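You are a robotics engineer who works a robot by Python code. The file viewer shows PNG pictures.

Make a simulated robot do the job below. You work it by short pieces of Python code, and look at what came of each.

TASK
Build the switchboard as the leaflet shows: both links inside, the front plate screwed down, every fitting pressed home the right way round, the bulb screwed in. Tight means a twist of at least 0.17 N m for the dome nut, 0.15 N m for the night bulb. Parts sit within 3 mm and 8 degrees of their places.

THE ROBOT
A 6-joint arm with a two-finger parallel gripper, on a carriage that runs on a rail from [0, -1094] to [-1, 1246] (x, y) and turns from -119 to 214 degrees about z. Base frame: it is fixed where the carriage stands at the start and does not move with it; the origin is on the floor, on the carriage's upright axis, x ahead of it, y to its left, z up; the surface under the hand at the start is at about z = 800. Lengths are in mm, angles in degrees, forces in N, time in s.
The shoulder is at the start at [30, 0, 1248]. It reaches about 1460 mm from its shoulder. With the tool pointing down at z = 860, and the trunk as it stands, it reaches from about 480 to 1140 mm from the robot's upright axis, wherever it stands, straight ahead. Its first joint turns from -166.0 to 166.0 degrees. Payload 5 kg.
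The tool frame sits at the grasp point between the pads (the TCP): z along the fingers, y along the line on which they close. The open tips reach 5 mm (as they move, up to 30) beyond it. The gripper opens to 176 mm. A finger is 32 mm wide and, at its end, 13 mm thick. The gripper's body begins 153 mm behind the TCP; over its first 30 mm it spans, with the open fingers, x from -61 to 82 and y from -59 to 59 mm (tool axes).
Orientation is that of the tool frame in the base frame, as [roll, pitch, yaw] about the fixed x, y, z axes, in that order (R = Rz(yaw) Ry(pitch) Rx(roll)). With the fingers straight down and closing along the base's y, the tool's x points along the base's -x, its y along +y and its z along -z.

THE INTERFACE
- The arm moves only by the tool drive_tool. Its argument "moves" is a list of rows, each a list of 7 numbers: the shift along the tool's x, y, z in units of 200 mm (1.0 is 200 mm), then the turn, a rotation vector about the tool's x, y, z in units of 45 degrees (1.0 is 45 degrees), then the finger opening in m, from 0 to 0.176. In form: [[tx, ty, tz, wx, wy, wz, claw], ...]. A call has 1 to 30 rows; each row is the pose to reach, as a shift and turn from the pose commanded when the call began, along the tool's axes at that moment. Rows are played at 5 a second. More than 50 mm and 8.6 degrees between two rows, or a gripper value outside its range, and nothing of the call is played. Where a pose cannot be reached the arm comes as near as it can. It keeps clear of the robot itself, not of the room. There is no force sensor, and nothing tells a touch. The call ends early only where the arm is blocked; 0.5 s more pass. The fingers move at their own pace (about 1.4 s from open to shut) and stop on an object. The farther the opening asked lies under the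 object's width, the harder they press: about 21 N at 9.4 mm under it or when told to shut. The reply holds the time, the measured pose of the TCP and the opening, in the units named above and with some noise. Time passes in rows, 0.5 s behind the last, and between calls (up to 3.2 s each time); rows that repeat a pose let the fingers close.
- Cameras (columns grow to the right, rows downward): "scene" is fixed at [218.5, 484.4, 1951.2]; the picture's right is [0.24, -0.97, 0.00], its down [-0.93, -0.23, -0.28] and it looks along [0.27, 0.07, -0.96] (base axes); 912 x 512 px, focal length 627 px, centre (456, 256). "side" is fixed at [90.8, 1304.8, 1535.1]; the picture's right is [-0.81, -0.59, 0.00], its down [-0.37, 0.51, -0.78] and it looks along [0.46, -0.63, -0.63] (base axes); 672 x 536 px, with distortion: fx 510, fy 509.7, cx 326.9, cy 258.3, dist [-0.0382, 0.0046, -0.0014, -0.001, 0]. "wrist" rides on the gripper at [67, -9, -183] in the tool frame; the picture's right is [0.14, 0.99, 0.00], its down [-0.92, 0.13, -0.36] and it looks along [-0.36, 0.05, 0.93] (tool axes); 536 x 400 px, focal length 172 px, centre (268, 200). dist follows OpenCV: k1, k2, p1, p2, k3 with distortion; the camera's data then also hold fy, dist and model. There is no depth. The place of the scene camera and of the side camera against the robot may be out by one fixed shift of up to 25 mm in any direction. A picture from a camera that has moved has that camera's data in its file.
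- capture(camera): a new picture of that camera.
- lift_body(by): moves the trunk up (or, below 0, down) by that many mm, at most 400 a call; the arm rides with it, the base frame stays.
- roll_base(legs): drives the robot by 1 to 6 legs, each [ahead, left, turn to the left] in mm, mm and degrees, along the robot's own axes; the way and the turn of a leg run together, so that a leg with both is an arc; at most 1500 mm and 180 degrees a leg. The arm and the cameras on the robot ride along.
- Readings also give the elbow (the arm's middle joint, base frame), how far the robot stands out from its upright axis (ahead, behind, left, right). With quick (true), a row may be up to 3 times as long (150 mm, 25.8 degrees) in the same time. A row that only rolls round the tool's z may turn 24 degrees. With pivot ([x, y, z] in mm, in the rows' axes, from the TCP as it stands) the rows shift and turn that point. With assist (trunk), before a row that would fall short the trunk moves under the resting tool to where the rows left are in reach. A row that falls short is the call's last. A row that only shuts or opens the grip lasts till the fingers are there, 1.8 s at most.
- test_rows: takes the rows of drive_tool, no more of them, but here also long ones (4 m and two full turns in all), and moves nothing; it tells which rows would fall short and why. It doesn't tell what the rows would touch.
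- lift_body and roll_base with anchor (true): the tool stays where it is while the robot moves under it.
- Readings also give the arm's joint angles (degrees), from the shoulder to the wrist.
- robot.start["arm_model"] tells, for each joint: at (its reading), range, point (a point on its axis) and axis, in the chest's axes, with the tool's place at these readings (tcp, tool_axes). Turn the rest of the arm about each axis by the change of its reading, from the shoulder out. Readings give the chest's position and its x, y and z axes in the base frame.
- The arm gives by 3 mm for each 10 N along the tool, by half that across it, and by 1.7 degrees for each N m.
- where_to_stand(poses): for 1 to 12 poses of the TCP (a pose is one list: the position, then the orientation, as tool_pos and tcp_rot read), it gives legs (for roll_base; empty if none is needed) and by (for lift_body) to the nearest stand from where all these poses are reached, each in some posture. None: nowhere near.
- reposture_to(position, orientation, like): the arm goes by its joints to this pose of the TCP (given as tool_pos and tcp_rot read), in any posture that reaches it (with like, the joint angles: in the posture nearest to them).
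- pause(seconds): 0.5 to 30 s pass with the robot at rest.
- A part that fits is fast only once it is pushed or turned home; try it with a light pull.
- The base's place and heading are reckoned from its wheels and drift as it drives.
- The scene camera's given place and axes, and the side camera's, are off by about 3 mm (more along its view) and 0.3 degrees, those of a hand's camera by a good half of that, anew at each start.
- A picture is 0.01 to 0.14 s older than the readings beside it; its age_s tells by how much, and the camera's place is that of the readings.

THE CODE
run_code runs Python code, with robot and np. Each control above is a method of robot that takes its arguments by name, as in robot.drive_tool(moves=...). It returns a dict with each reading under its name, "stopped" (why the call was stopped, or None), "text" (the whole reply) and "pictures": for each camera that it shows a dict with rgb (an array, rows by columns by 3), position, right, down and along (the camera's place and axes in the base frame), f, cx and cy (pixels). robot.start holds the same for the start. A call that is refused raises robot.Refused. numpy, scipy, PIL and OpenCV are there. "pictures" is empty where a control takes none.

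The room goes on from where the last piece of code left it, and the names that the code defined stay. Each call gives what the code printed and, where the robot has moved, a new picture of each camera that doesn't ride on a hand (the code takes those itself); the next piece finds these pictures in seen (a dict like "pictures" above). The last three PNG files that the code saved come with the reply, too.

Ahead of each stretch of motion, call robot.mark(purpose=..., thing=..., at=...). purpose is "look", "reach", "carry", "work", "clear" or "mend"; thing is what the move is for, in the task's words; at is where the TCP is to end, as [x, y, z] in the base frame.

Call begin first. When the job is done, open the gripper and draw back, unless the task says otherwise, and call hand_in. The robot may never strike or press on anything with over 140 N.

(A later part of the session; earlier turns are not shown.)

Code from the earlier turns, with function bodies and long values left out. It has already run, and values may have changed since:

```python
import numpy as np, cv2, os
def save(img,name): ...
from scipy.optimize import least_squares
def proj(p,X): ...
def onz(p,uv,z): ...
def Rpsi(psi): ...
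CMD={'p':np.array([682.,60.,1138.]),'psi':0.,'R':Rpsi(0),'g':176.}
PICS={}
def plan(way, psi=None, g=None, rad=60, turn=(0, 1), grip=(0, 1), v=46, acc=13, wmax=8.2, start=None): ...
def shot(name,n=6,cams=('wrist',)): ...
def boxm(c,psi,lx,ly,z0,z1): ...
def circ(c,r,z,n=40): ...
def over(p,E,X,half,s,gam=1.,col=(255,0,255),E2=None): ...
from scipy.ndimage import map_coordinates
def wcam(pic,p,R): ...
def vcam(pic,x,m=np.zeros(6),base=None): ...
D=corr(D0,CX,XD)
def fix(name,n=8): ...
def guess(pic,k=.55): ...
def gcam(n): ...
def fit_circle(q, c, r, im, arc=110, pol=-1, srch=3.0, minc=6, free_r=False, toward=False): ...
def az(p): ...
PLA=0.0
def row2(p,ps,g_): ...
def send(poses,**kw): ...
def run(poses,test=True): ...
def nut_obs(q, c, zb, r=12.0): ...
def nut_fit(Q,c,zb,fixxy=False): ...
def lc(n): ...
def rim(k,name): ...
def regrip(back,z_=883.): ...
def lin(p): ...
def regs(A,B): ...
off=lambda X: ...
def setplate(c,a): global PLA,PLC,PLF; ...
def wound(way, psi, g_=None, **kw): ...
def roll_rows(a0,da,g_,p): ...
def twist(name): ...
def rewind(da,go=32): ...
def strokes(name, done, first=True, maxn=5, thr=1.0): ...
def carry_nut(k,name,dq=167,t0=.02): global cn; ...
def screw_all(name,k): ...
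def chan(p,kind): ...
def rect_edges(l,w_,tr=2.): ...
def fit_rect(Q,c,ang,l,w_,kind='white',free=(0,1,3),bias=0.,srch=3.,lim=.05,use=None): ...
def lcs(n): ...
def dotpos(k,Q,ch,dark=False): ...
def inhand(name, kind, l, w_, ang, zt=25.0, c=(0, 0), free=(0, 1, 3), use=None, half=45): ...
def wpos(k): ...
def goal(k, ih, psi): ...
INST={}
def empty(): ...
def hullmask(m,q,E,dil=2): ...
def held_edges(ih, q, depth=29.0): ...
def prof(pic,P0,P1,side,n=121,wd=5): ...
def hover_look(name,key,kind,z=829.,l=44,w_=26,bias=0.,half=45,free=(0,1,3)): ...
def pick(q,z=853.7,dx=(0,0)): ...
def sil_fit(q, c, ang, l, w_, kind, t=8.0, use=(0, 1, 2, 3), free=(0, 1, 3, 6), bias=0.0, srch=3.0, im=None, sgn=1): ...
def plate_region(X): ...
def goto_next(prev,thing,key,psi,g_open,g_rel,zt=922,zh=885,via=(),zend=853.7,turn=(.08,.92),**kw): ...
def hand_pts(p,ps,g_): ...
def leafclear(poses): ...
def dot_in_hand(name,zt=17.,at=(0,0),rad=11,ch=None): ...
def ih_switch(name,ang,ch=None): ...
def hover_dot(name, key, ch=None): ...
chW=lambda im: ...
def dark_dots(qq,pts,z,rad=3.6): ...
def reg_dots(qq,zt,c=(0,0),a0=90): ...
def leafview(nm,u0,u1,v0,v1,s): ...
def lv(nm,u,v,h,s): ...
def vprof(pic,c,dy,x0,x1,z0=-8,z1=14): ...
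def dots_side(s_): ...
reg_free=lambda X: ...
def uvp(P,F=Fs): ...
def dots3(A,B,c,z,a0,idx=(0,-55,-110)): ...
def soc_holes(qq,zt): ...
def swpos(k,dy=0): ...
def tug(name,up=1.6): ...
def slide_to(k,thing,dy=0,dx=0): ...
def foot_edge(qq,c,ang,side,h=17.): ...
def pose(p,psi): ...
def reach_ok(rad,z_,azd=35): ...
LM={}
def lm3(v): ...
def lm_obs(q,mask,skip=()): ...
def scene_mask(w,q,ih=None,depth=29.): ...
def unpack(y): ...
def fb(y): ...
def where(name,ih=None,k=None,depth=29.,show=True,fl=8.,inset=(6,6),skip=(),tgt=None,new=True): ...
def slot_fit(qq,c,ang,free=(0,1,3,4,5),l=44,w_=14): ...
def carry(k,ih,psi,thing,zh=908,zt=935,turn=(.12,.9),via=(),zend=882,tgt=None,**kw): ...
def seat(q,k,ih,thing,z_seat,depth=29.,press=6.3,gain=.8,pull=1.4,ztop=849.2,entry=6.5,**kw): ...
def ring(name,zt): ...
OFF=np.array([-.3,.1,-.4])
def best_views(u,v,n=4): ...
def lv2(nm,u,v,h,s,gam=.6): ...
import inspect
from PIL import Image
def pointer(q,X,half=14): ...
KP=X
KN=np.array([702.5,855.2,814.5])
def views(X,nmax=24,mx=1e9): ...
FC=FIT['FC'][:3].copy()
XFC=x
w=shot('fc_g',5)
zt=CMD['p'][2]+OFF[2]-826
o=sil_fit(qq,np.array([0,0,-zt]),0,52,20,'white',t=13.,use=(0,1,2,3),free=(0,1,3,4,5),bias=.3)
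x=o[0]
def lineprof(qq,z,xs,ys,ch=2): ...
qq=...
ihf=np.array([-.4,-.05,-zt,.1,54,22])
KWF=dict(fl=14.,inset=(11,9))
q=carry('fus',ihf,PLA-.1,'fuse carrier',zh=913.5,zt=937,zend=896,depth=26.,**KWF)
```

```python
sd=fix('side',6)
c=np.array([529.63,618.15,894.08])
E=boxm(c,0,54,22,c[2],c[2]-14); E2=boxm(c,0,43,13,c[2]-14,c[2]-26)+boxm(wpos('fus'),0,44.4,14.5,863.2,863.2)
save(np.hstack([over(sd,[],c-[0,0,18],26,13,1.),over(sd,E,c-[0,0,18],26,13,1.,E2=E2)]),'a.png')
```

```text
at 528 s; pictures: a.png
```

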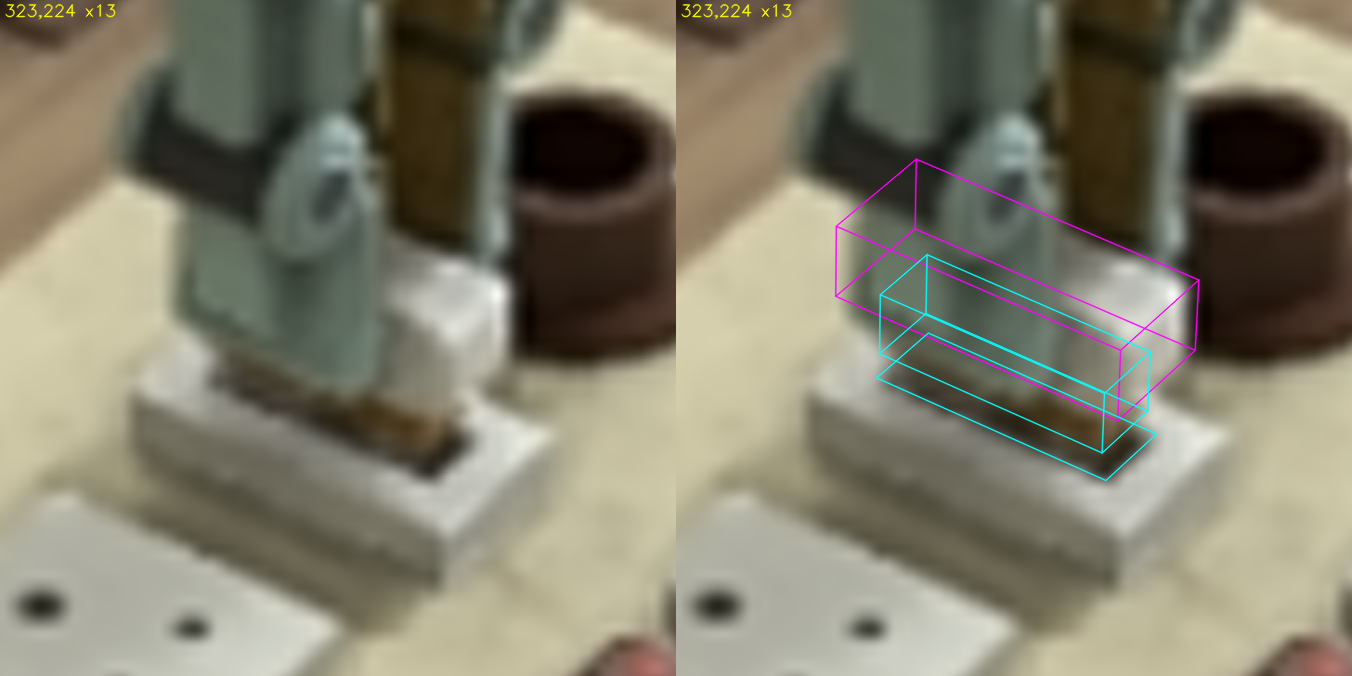

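```python
q2=seat(q,'fus',ihf,'fuse carrier',863.2+14+zt,depth=26.,ztop=863.2,entry=5.5,pull=1.3,**KWF)
print(q2['zn'] if q2 is not None and 'zn' in q2 else None)
```

```text
t=529.4 cmd [529.6 617.3 903.1] -0.2 err [-0.8  0.5  1.9] [-0.1   0.   -0.13] gap 21.9 q7 52.9 
t=530.3 cmd [529.6 617.3 890.3] -0.2 err [0.3 1.4 6.6] [-0.    0.   -0.13] gap 21.9 q7 52.7 
located [ 0.1   0.22  7.75 -0.15 -0.01 -0.14] 13 marks 94 edge points 0.16  true tcp [529.67 617.56 898.01]
   part foot [529.28 617.39 853.11] top [529.27 617.46 879.11] -> move by [-0.06  0.32] turn by 0.14
t=531.8 cmd [529.6 617.3 899.8] -0.2 err [ 0.3  1.4 -2.9] [-0.1   0.   -0.13] gap 21.9 q7 52.8 
located [ 0.11  0.32 -1.78 -0.17 -0.05 -0.15] 13 marks 95 edge points 0.18  true tcp [529.68 617.66 897.99]
   part foot [529.31 617.48 853.09] top [529.29 617.56 879.09] -> move by [-0.1   0.23] turn by 0.15
pull: hand moved [ 0.01  0.1  -0.02] (array([-0.01,  0.04, -0.14,  0.04, -0.01, -0.  ]), 105, np.float64(0.95))
898.4709696728376
at 532 s; pictures: scene, side, a.png
```

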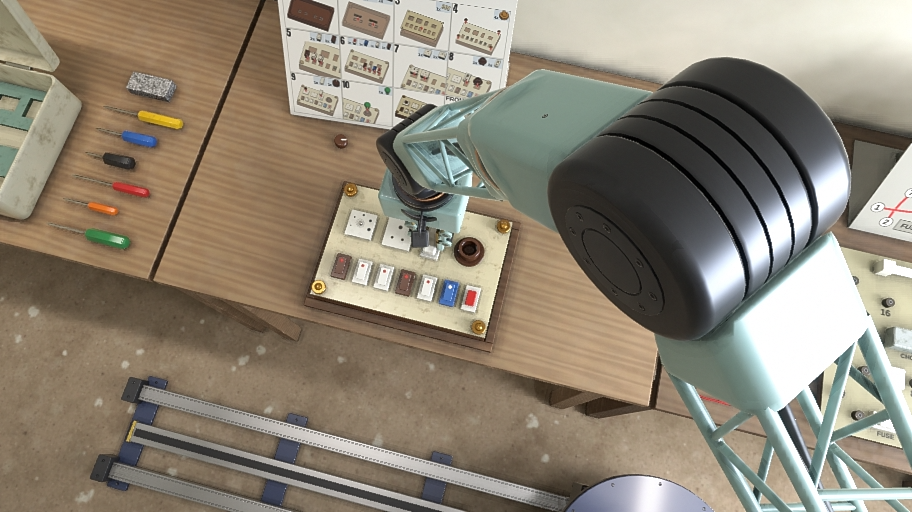

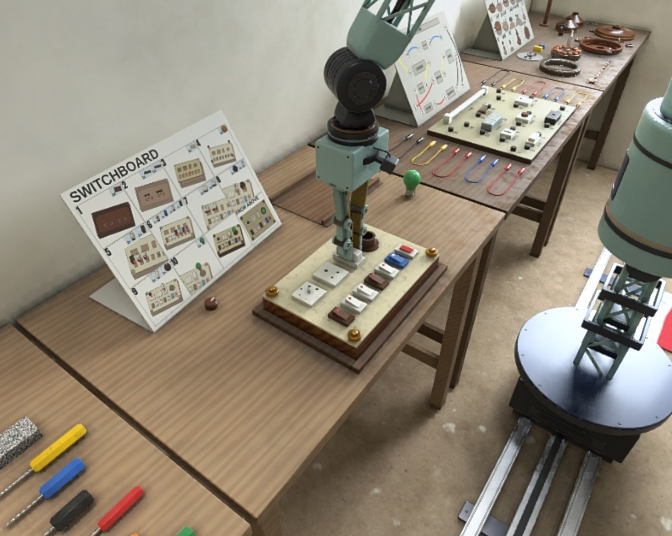

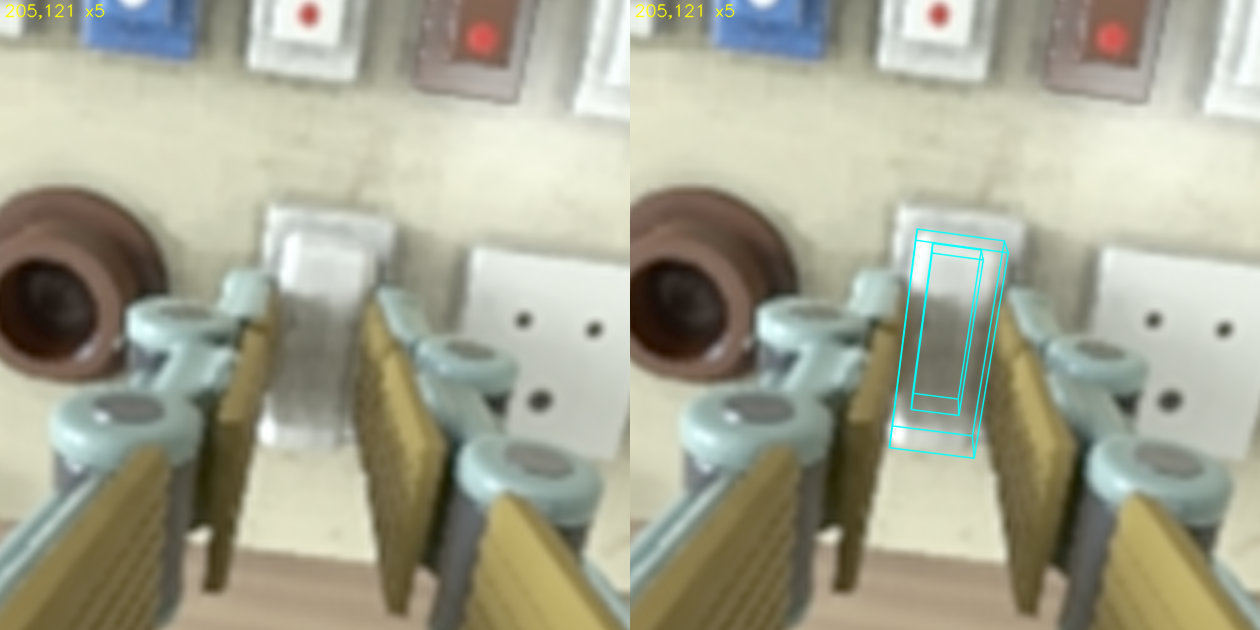

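```python
sd=fix('side',8)
c=np.array([529.3,617.5,879.1])
E=boxm(c,0,54,22,c[2],863.2); E2=boxm(wpos('fus'),0,60,30,863.2,849.2)
save(np.hstack([over(sd,[],c-[0,0,14],24,14,1.),over(sd,E,c-[0,0,14],24,14,1.,E2=E2)]),'a.png')
E=boxm(XFC,XFC[3],54,22,826,810.2); E2=boxm(XFC,XFC[3],43,13,810.2,800.2)
save(np.hstack([over(D,[],FC-[0,0,10],20,14,.7),over(D,E,FC-[0,0,10],20,14,.7,E2=E2)]),'b.png')
```

```text
at 532 s; pictures: a.png, b.png
```

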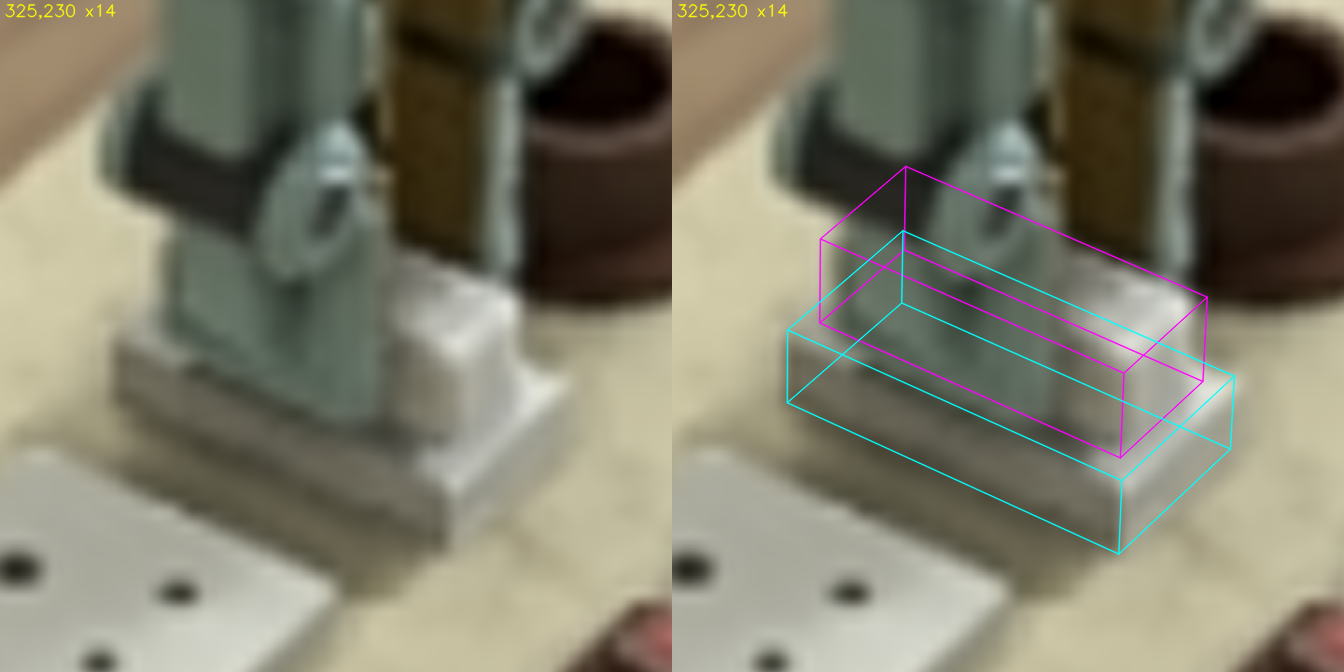

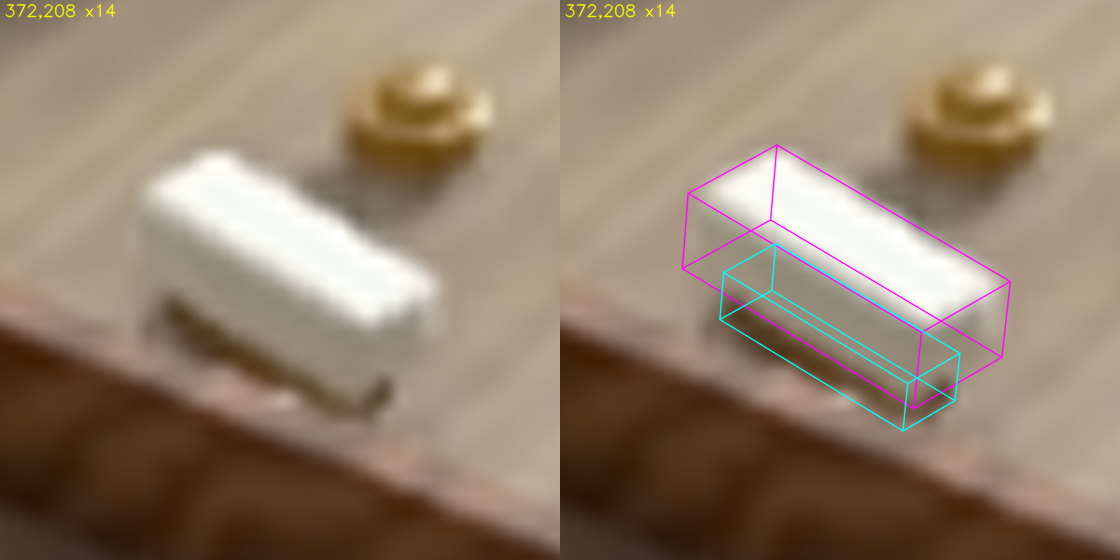

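```python
p=CMD['p'].copy(); zn=q2['zn']
tg=KN[:2]-OFF[:2]
st=(np.r_[p[:2],zn],CMD['psi'],44)
P=plan([[p[0],p[1],935],[tg[0]-12,tg[1]-16,925],[tg[0],tg[1],880],[tg[0],tg[1],858]],rad=30,start=st)
for x_ in P: print(x_[0].round(0),round(x_[1]),x_[2])
print('leaf',leafclear(P),leafclear([(np.r_[tg,833],0,44)]))
t=robot.test_rows(moves=[row2(*x_) for x_ in P+[(np.r_[tg,833],CMD['psi'],44)]]); print(t['text'])
```

```text
[530. 617. 904.] 0 44
[532. 620. 922.] 0 44
[546. 640. 934.] 0 44
[570. 674. 932.] 0 44
[596. 709. 931.] 0 44
[622. 745. 929.] 0 44
[648. 780. 928.] 0 44
[674. 816. 926.] 0 44
[695. 844. 909.] 0 44
[701. 853. 881.] 0 44
[703. 855. 864.] 0 44
[703. 855. 858.] 0 44
leaf 24.1 12.3
every row is in reach
at 532 s; pictures: scene, side
```

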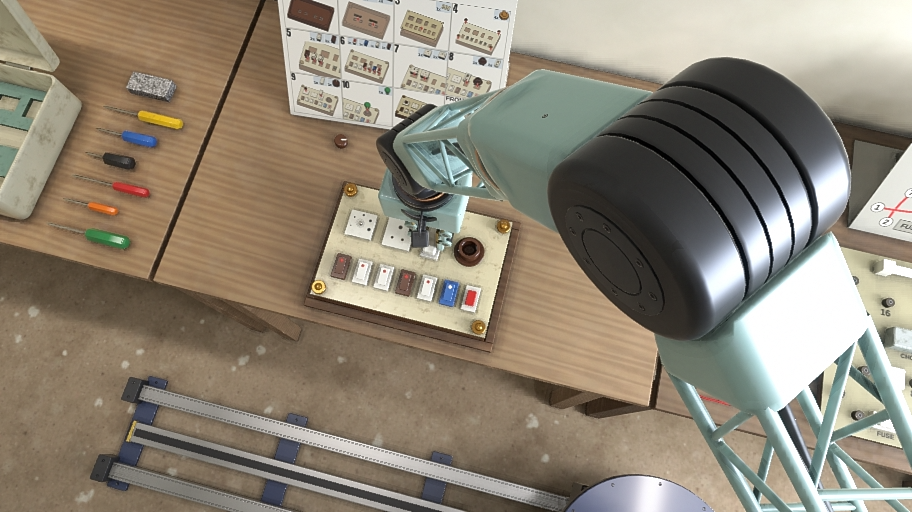

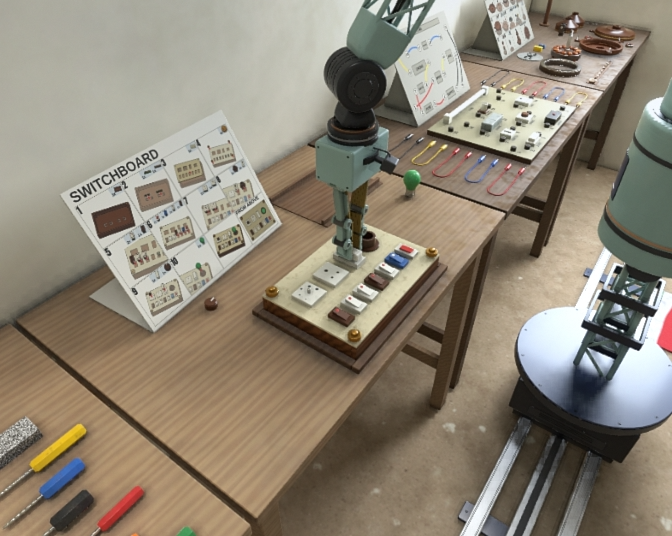

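```python
robot.mark(purpose='clear',thing='fuse carrier',at=[round(p[0],1),round(p[1],1),925])
send([(np.r_[p[:2],zn],CMD['psi'],0),st])
INST['fus']=(60,30,30)
robot.mark(purpose='reach',thing='regulator knob',at=[round(tg[0],1),round(tg[1],1),833])
r=run(P)
w=shot('kn_h',8); x=guess(w); x[:3]+=OFF*.5; q=vcam(w,x)
im=(q['rgb'][...,1]-0.5*q['rgb'][...,0])*3
o=fit_circle(q,KN,12.3,im,arc=100,pol=1,free_r=True,srch=2.5,minc=3); print(o, o[0]-q['tp'])
uv,d=pointer(q,KP,12); a,b=[np.ravel(onz(q,uv+s*d,815.3)) for s in(-1,1)]; print(a,b,(a+b)/2-q['tp'],np.degrees(np.arctan2(*(b-a)[1::-1])))
save(np.hstack([over(q,[],KN,40,8,.8),over(q,circ(o[0],o[1],814.5),KN,40,8,.8,E2=circ(o[0],o[1],800.2))]),'a.png')
Image.fromarray(np.clip(w['rgb'],0,255).astype(np.uint8)).resize((1608,1200),Image.LANCZOS).save('b.png')
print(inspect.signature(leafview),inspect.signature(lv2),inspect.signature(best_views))
```

```text
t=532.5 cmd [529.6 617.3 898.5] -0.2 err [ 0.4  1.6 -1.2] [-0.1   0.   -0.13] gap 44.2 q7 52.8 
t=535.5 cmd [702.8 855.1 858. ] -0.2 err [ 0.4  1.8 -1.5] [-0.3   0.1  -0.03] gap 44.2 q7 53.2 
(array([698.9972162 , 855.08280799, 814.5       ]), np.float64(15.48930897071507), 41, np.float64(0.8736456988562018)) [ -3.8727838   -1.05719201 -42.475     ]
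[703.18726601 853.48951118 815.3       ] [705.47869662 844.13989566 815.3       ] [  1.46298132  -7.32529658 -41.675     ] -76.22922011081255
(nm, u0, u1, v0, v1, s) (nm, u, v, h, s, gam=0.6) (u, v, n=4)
at 535 s; pictures: scene, side, a.png, b.png
```

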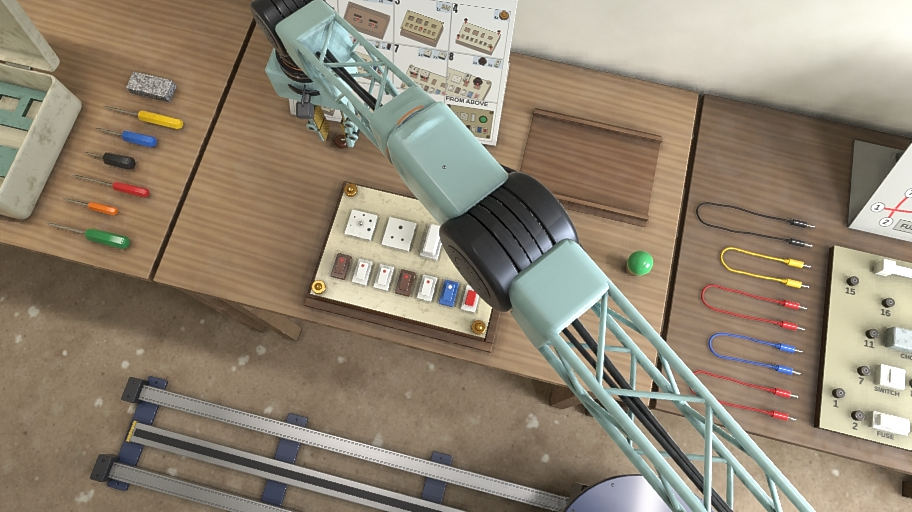

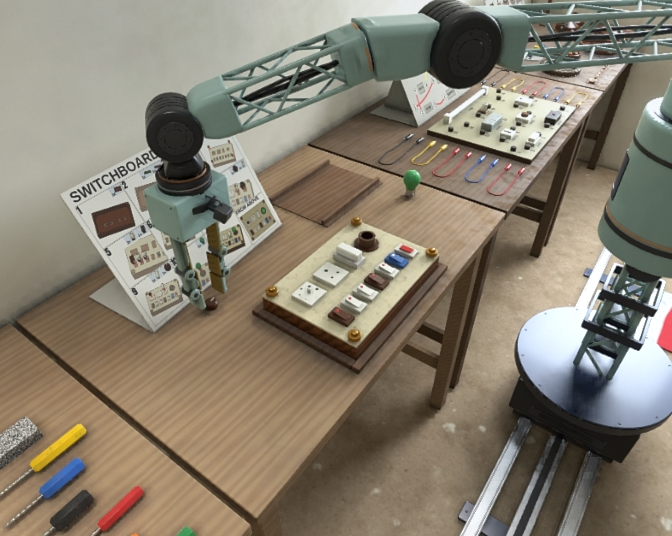

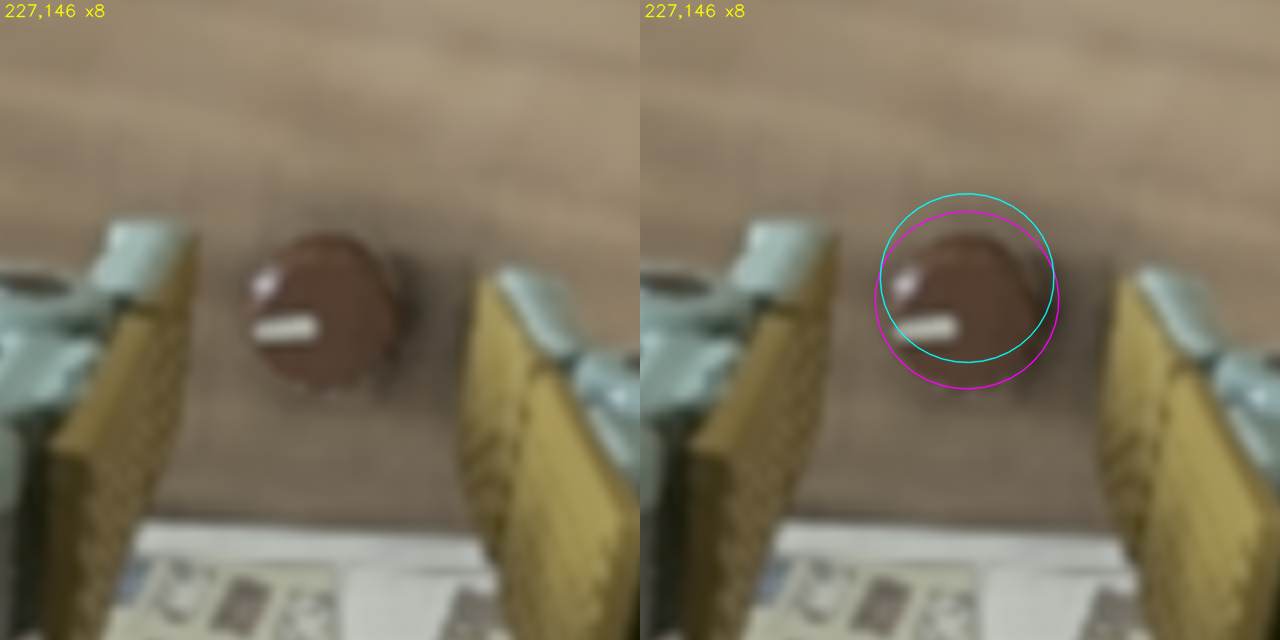

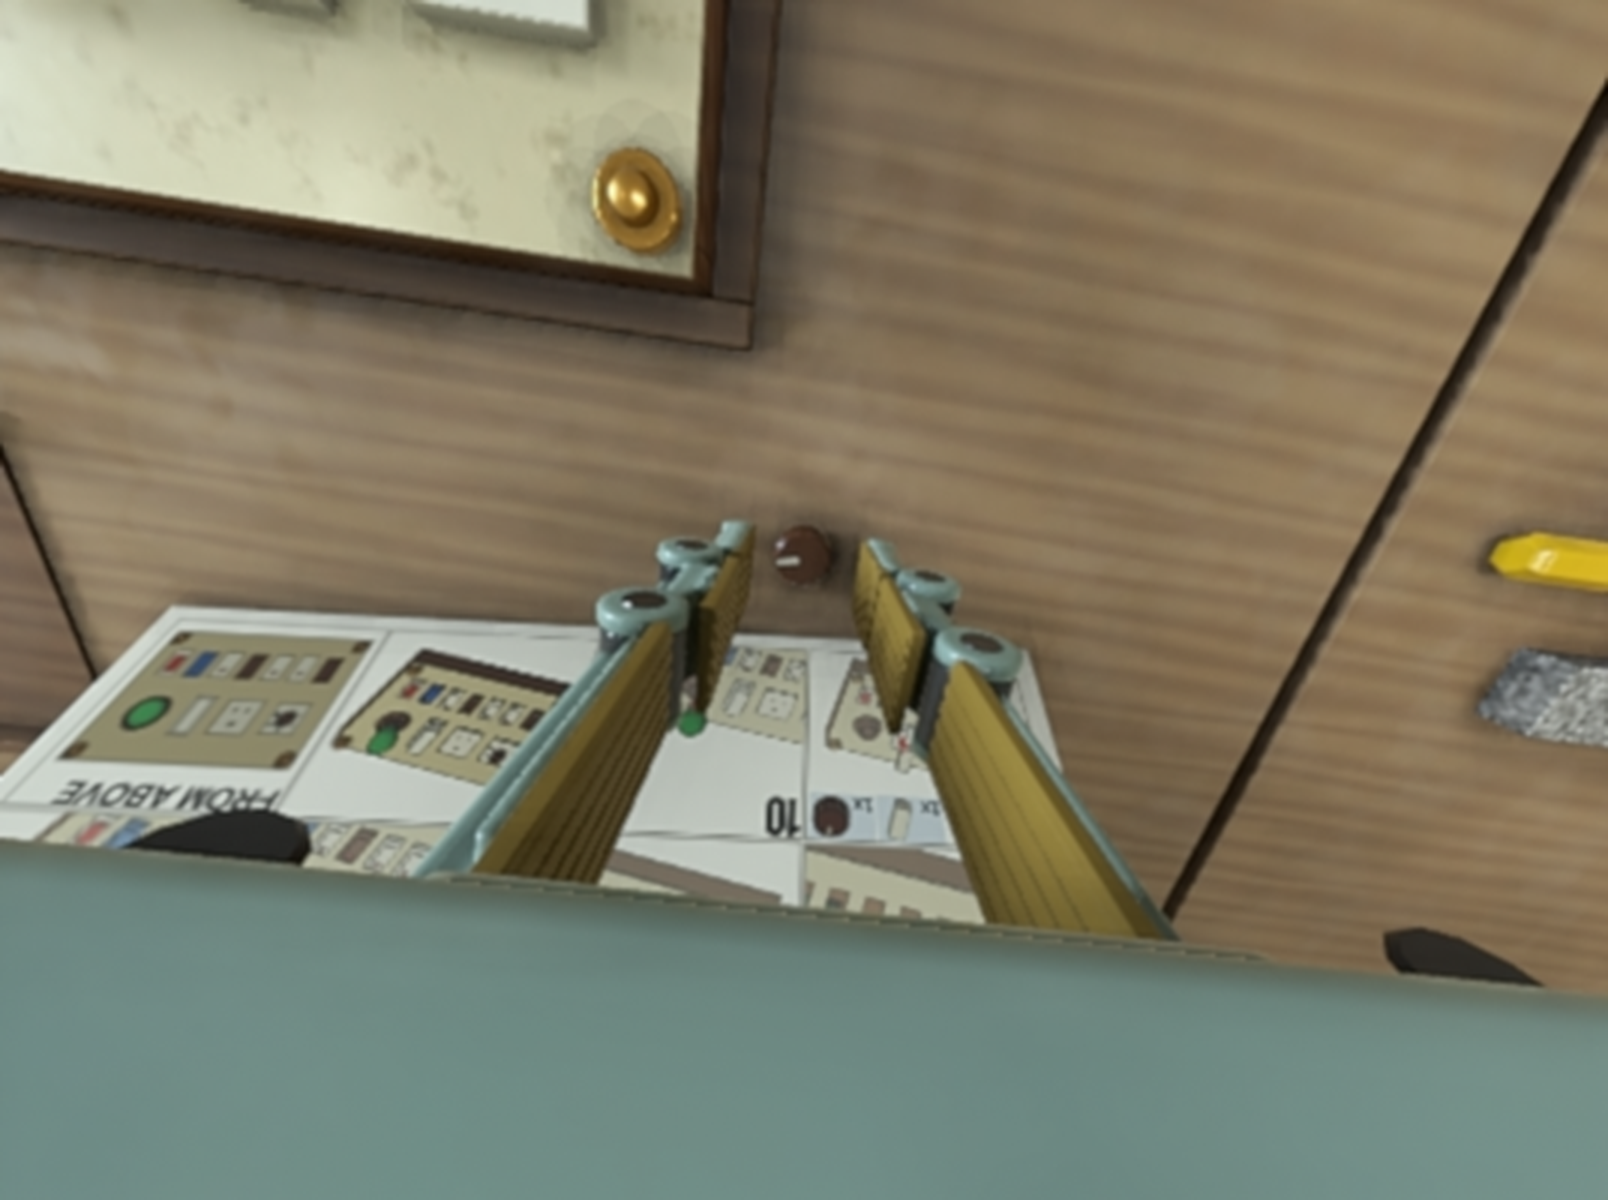

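```python
w=shot('kn_h',16); w['x']=x
def zoom(w,u,v,h,s,gam=.6,rot=True):
    M=np.array([[1/s,0,u-h+.5/s-.5],[0,1/s,v-h+.5/s-.5]])
    im=cv2.warpAffine((255*(w['rgb']/255)**gam).astype(np.float32),M,(int(2*h*s),int(2*h*s)),flags=cv2.INTER_CUBIC|cv2.WARP_INVERSE_MAP)
    return im[::-1,::-1] if rot else im
save(np.hstack([zoom(w,277,272,12,20),zoom(w,95,240,12,20),zoom(w,166,251,12,20)]),'a.png')
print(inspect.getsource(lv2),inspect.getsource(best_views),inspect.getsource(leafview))
```

```text
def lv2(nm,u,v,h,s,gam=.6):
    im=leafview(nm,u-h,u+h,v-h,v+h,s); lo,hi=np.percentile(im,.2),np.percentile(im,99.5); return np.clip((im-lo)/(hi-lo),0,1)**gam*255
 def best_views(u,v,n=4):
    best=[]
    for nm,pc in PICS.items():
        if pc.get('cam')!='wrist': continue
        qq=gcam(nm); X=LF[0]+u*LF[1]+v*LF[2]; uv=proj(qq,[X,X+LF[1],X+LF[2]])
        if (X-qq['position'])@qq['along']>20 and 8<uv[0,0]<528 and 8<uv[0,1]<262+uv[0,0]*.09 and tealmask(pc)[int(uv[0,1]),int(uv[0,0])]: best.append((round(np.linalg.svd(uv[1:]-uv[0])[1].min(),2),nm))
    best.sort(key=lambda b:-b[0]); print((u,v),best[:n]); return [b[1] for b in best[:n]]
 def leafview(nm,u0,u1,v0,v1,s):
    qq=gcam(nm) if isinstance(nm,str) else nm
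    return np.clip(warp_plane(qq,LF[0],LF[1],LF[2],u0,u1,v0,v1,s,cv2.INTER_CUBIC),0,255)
at 535 s; pictures: a.png
```

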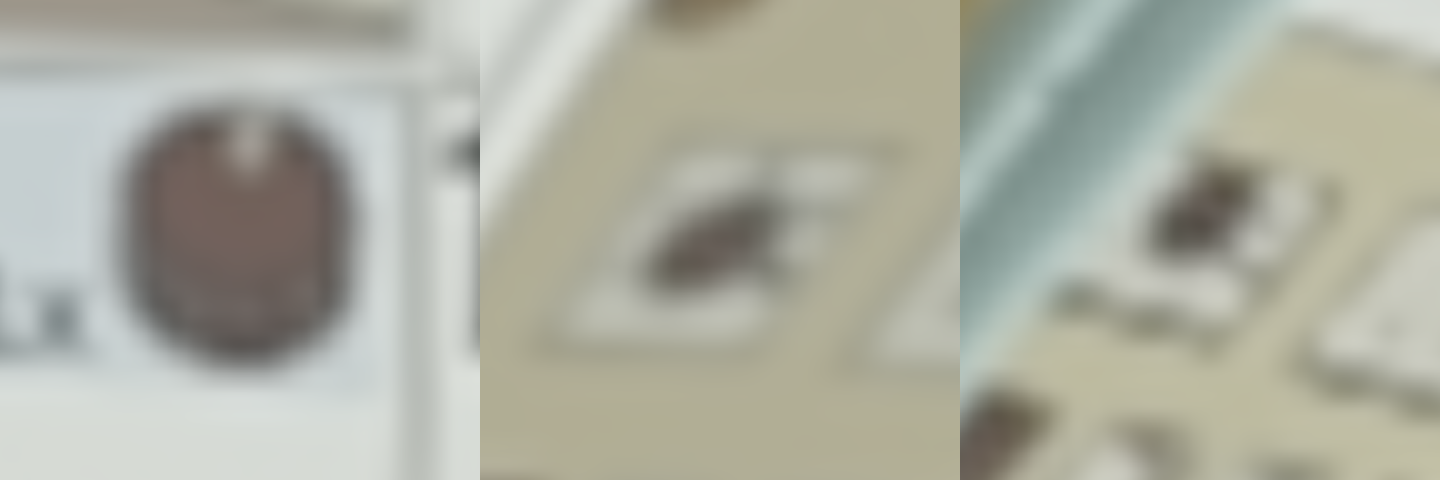

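```python
q['d']=np.array([.05,-.5]); q['da']=0
r=pick(q,z=833.4)
w=shot('kn_g',8); qq=wcam(w,np.zeros(3),Rpsi(0)); zk=CMD['p'][2]+OFF[2]-814.5
uv,d=pointer(qq,np.array([1.4,-6.8,-zk+.8]),12); a,b=[np.ravel(onz(qq,uv+s*d,-zk+.8)) for s in(-1,1)]; print(a,b,(a+b)/2,np.degrees(np.arctan2(*(b-a)[1::-1])))
c=np.array([0,0,-zk])
save(np.hstack([over(qq,[],c,24,13,.6),over(qq,circ(c,12.3,-zk),c,24,13,.6,E2=circ(c,12.3,-zk-14.3))]),'a.png')
for xs in(np.arange(-17,-8,.5),np.arange(9,16,.5)):
    print([(float(a_),int(b_),int(c_)) for a_,b_,c_ in zip(xs,lineprof(qq,-zk,xs,np.arange(-2,2.1,1),1),lineprof(qq,-zk,xs,np.arange(-2,2.1,1),0))])
```

```text
t=536.6 cmd [702.8 854.6 833.4] -0.2 err [-0.6  1.3 -1. ] [-0.2   0.1  -0.03] gap 44.2 q7 53.2 
t=537.3 cmd [702.8 854.6 833.4] -0.2 err [ 0.9  0.5 -0.1] [-0.2   0.   -0.03] gap 25.4 q7 53.1 
[-12.34750604 -17.37344844 -17.7       ] [ -8.79939665 -23.77031785 -17.7       ] [-10.57345135 -20.57188315 -17.7       ] -60.98447125380665
[(-17.0, 52, 63), (-16.5, 46, 58), (-16.0, 41, 54), (-15.5, 38, 51), (-15.0, 36, 49), (-14.5, 36, 50), (-14.0, 37, 51), (-13.5, 37, 51), (-13.0, 35, 49), (-12.5, 33, 47), (-12.0, 30, 43), (-11.5, 26, 39), (-11.0, 24, 36), (-10.5, 23, 34), (-10.0, 22, 33), (-9.5, 22, 33), (-9.0, 22, 33), (-8.5, 22, 33)]
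[(9.0, 27, 36), (9.5, 28, 37), (10.0, 31, 40), (10.5, 35, 44), (11.0, 40, 49), (11.5, 45, 53), (12.0, 49, 57), (12.5, 51, 59), (13.0, 52, 60), (13.5, 52, 60), (14.0, 53, 61), (14.5, 55, 63), (15.0, 57, 65), (15.5, 59, 68)]
at 537 s; pictures: scene, side, a.png
```

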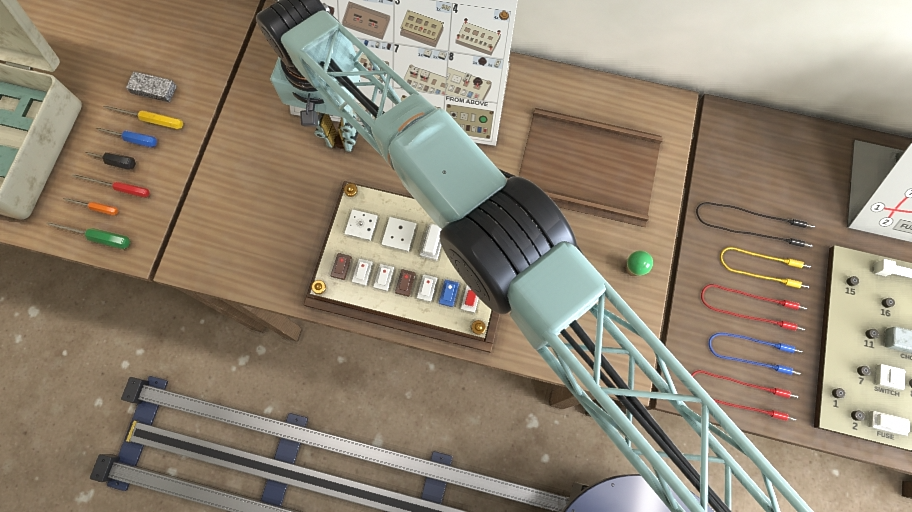

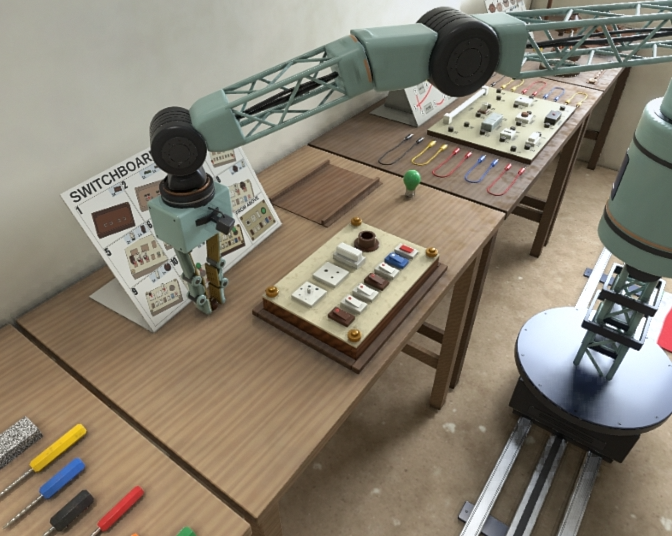

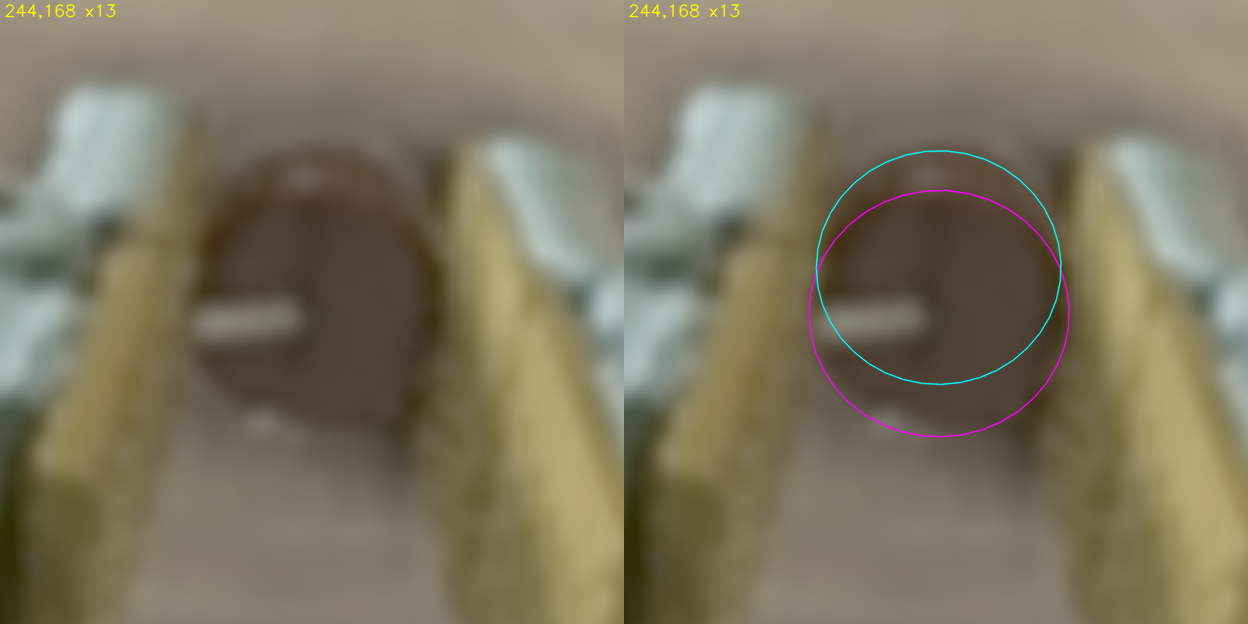

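```python
def knob_in_hand(name,z):
    qq=wcam(PICS[name],np.zeros(3),Rpsi(0)); ys=np.arange(-3.5,-9.6,-1.); xs=np.arange(-3.5,6,.25); C=[]
    for y_ in ys:
        pr=lineprof(qq,z,xs,np.array([y_]),2); lo=np.minimum(pr[:4].mean(),pr[-4:].mean()); w_=np.clip(pr-lo-.3*(pr.max()-lo),0,None); C.append((w_@xs)/w_.sum())
    k=np.polyfit(ys,C,1); ang=np.degrees(np.arctan2(-1,-k[0]))
    yy=np.arange(2,-5,-.25); pr=np.array([lineprof(qq,z,[np.polyval(k,y_)],np.array([y_]),2)[0] for y_ in yy]); h=(pr[0]+pr[-1])/2
    return 'x at y=0: %.2f, x at y=-6.8: %.2f, heading %.1f, inner end y %.2f'%(k[1],np.polyval(k,-6.8),ang,np.interp(h,np.maximum.accumulate(pr),yy))
print(knob_in_hand('kn_g',-zk+.8)); print(knob_in_hand('kn_h',-(858+OFF[2]-815.3)))
```

```text
x at y=0: -0.38, x at y=-6.8: 1.20, heading -76.9, inner end y -1.82
x at y=0: 0.18, x at y=-6.8: 1.62, heading -78.1, inner end y -2.34
at 537 s; pictures: none, as the robot has not moved
```

```python
RD=np.array([lm3(LM['r%d'%i]) for i in range(5)]); print(RD.round(2))
s_=least_squares(lambda y:np.linalg.norm(RD[:,:2]-y[:2],axis=1)-y[2],[529,754,17]); print('dot circle',s_.x.round(2),s_.fun.round(2))
RC=wpos('reg'); E=circ(RC,3,868)+circ(RC,3,858)
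nm=[t[1] for t in views(RC+[0,0,15],400) if t[5] and list(PICS).index(t[1])>list(PICS).index('reg_t5')]; print(nm)
ims=[over(gcam(n),[],RC+[0,0,14],12,12) for n in nm[:5]]; ims2=[over(gcam(n),E,RC+[0,0,14],12,12) for n in nm[:5]]
save(np.vstack([np.hstack(ims),np.hstack(ims2)]),'b.png')
ihk=np.array([-.5,-.1,-zk,0.,22,22]); KWK=dict(fl=14.,inset=(0,0))
q=carry('reg',ihk,PLA+77.3,'regulator knob',zh=906.5,zt=925,zend=891,depth=14.3,**KWK)
```

```text
[[523.09 771.   858.41]
 [540.01 769.05 858.25]
 [547.97 754.07 858.34]
 [540.26 738.85 858.52]
 [523.48 736.5  858.41]]
dot circle [529.61 753.84  18.39] [-0.02  0.04 -0.03  0.    0.01]
['fus_p', 'fus_t', 'fus_h', 'fc_c']
t=540.9 cmd [529.7 754.3 906.5] 77.2 err [ 0.9  1.7 -2.5] [-0.31 -0.03 -0.13] gap 25.4 q7 -19.5 
located [-0.2   1.2  -1.87 -0.32  0.03  0.03] 9 marks 79 edge points 0.16  true tcp [529.55 755.47 904.63]
   part foot [529.52 754.77 871.84] top [529.53 754.85 886.13] -> move by [-0.09 -0.91] turn by 12.67
at 541 s; pictures: scene, side, b.png, a.png
```

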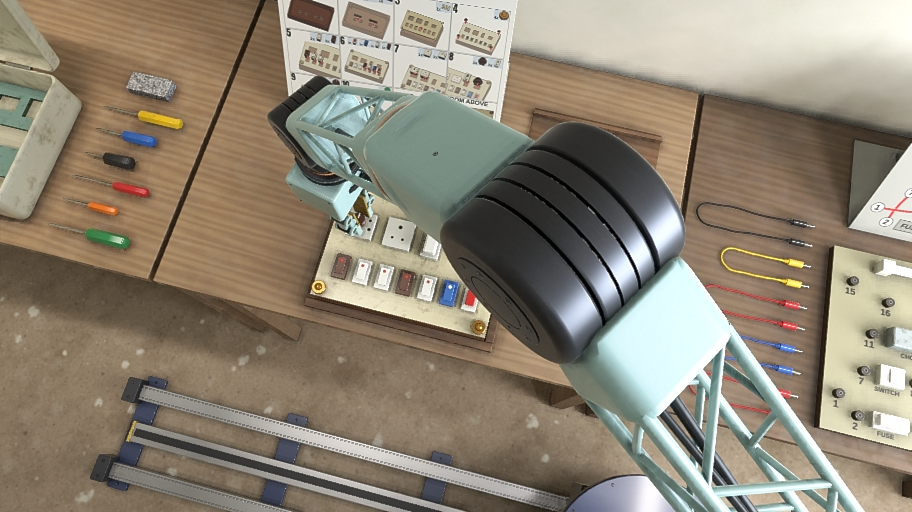

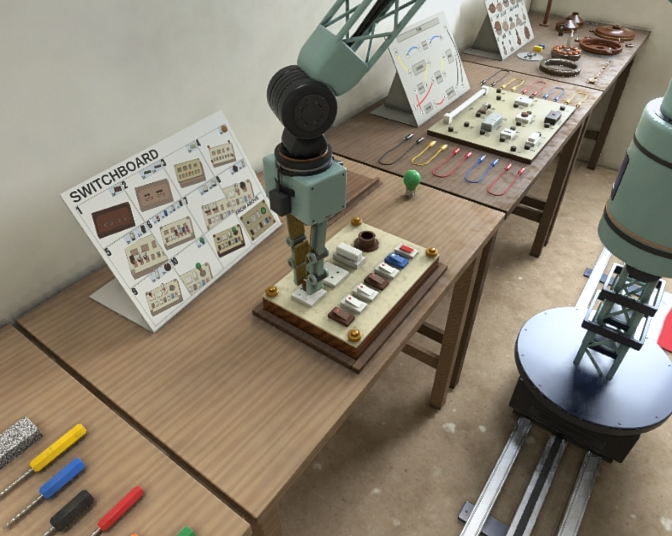

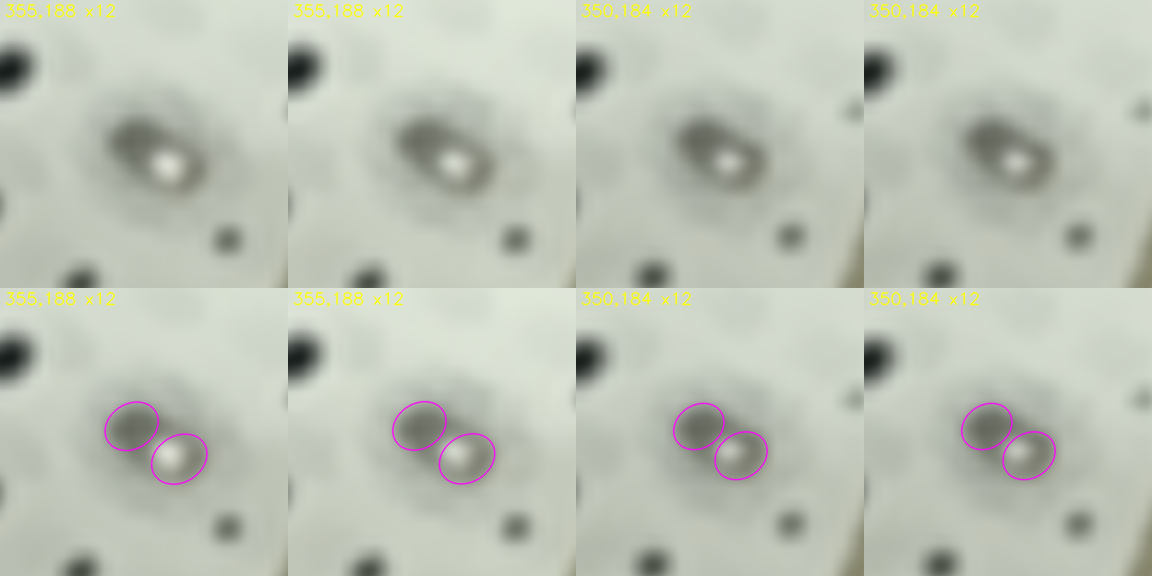

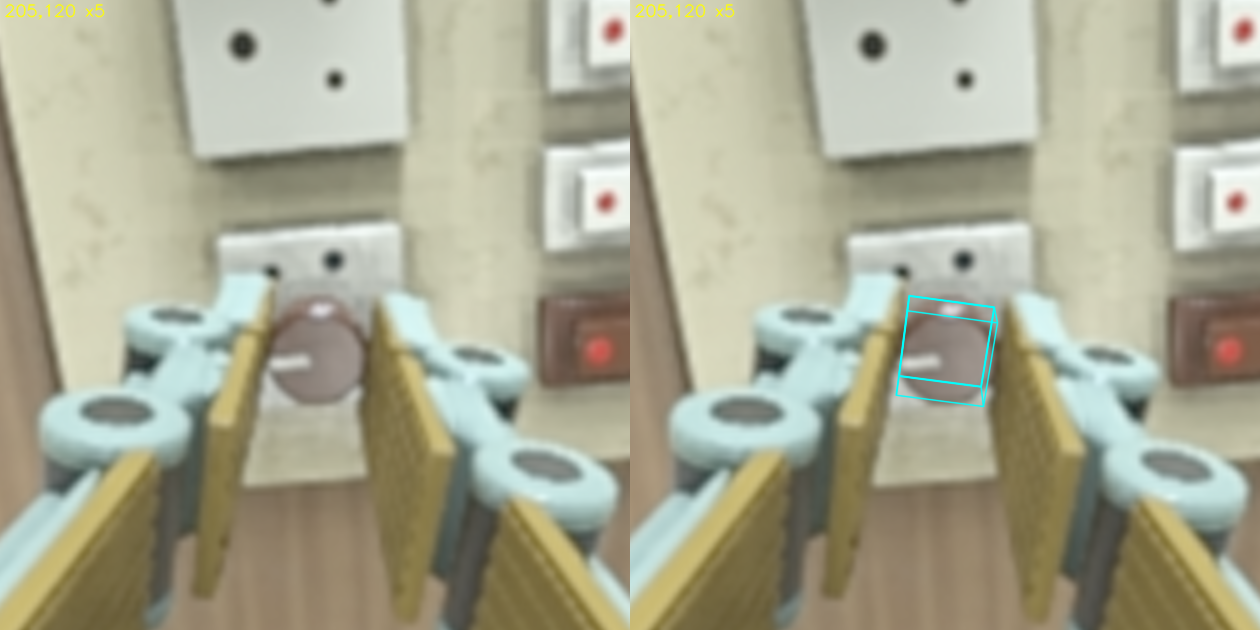

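```python
ihk[3]=-77.3
q=where('kn_c',ihk,'reg',depth=14.3,show=False,**KWK)
print(knob_in_hand('kn_c',-zk+.8))
qq=wcam(PICS['kn_c'],np.zeros(3),Rpsi(0)); im=qq['rgb'][...,1]
o1=fit_circle(qq,[-.5,0,-zk-1.],12,im,arc=45,pol=1,srch=2.5); o2=fit_circle(qq,[-.5,0,-zk-14.],12.7,im,arc=45,pol=1,srch=2.5,toward=True); print(o1,o2)
c=np.array([-.5,-.1,-zk])
save(np.hstack([over(qq,[],c,20,16,1),over(qq,circ(c,12.,-zk-1),c,20,16,1,E2=circ(c,12.7,-zk-14.))]),'a.png')
```

```text
located [-0.2   1.2  -1.87 -0.33  0.03  0.03] 9 marks 79 edge points 0.16  true tcp [529.54 755.47 904.63]
   part foot [529.51 754.77 871.83] top [529.52 754.86 886.13] -> move by [-0.08 -0.92] turn by -0.03
x at y=0: -0.77, x at y=-6.8: 0.98, heading -75.6, inner end y -1.99
(array([  0.14629168,   0.27079964, -19.5       ]), 12, 19, np.float64(0.2962835300186247)) (array([ -0.61601387,   0.74902698, -32.5       ]), 12.7, 19, np.float64(0.4923911177955684))
at 541 s; pictures: a.png
```

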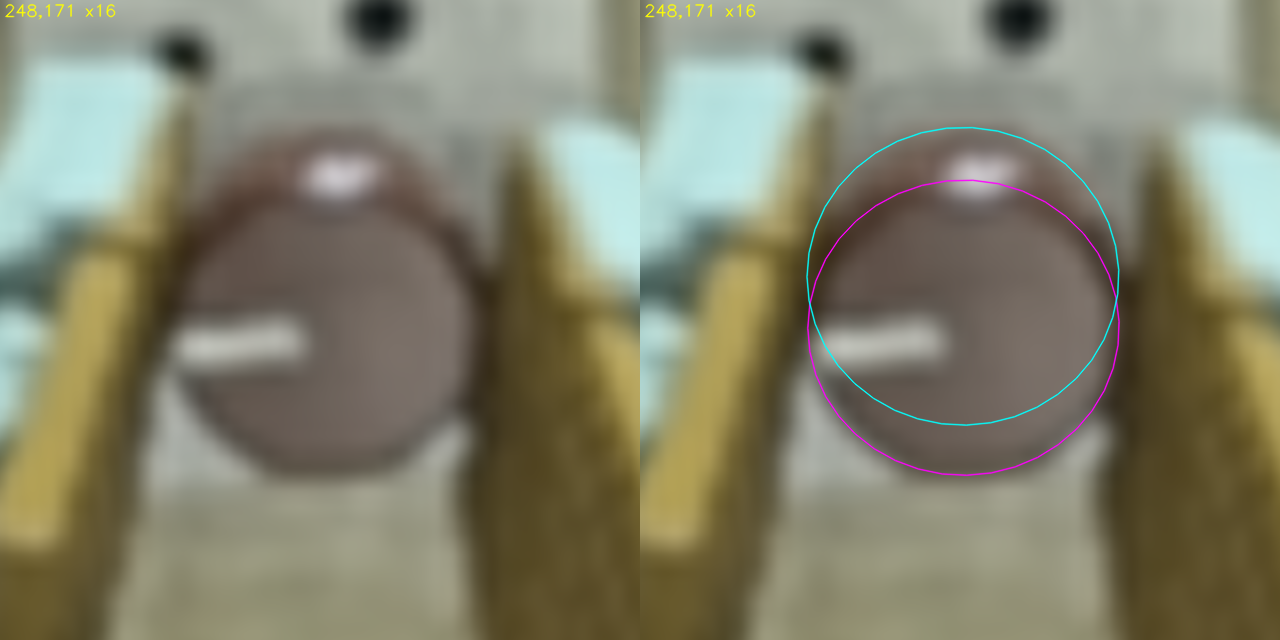

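```python
ihk[:2]=[-.35,0.]
q=where('kn_c',ihk,'reg',depth=14.3,show=False,new=False,tgt=[529.55,753.85,849.2],**KWK)
p=CMD['p']+np.r_[.8*q['err'],0]; ps=CMD['psi']-.5
robot.mark(purpose='work',thing='regulator knob',at=[round(p[0],1),round(p[1],1),891.5])
r=send([(np.r_[p[:2],z_],ps,0) for z_ in(905.5,903,900,897,897,897)])
q=where('kn_i',ihk,'reg',depth=14.3,tgt=[529.55,753.85,849.2],**KWK)
```

```text
located [-0.2   1.2  -1.87 -0.33  0.03  0.03] 9 marks 79 edge points 0.16  true tcp [529.54 755.47 904.63]
   part foot [529.45 754.94 871.83] top [529.46 755.02 886.13] -> move by [ 0.1  -1.09] turn by -0.03
t=542.2 cmd [529.8 753.4 897. ] 76.7 err [ 0.4  1.7 -1.6] [-0.41 -0.01  0.07] gap 25.4 q7 -19.0 
located [-0.13  1.72 -0.94 -0.36  0.    0.03] 9 marks 80 edge points 0.13  true tcp [529.7  755.11 896.06]
   part foot [529.61 754.56 863.27] top [529.62 754.65 877.57] -> move by [-0.06 -0.71] turn by 0.47
at 542 s; pictures: scene, side, a.png
```

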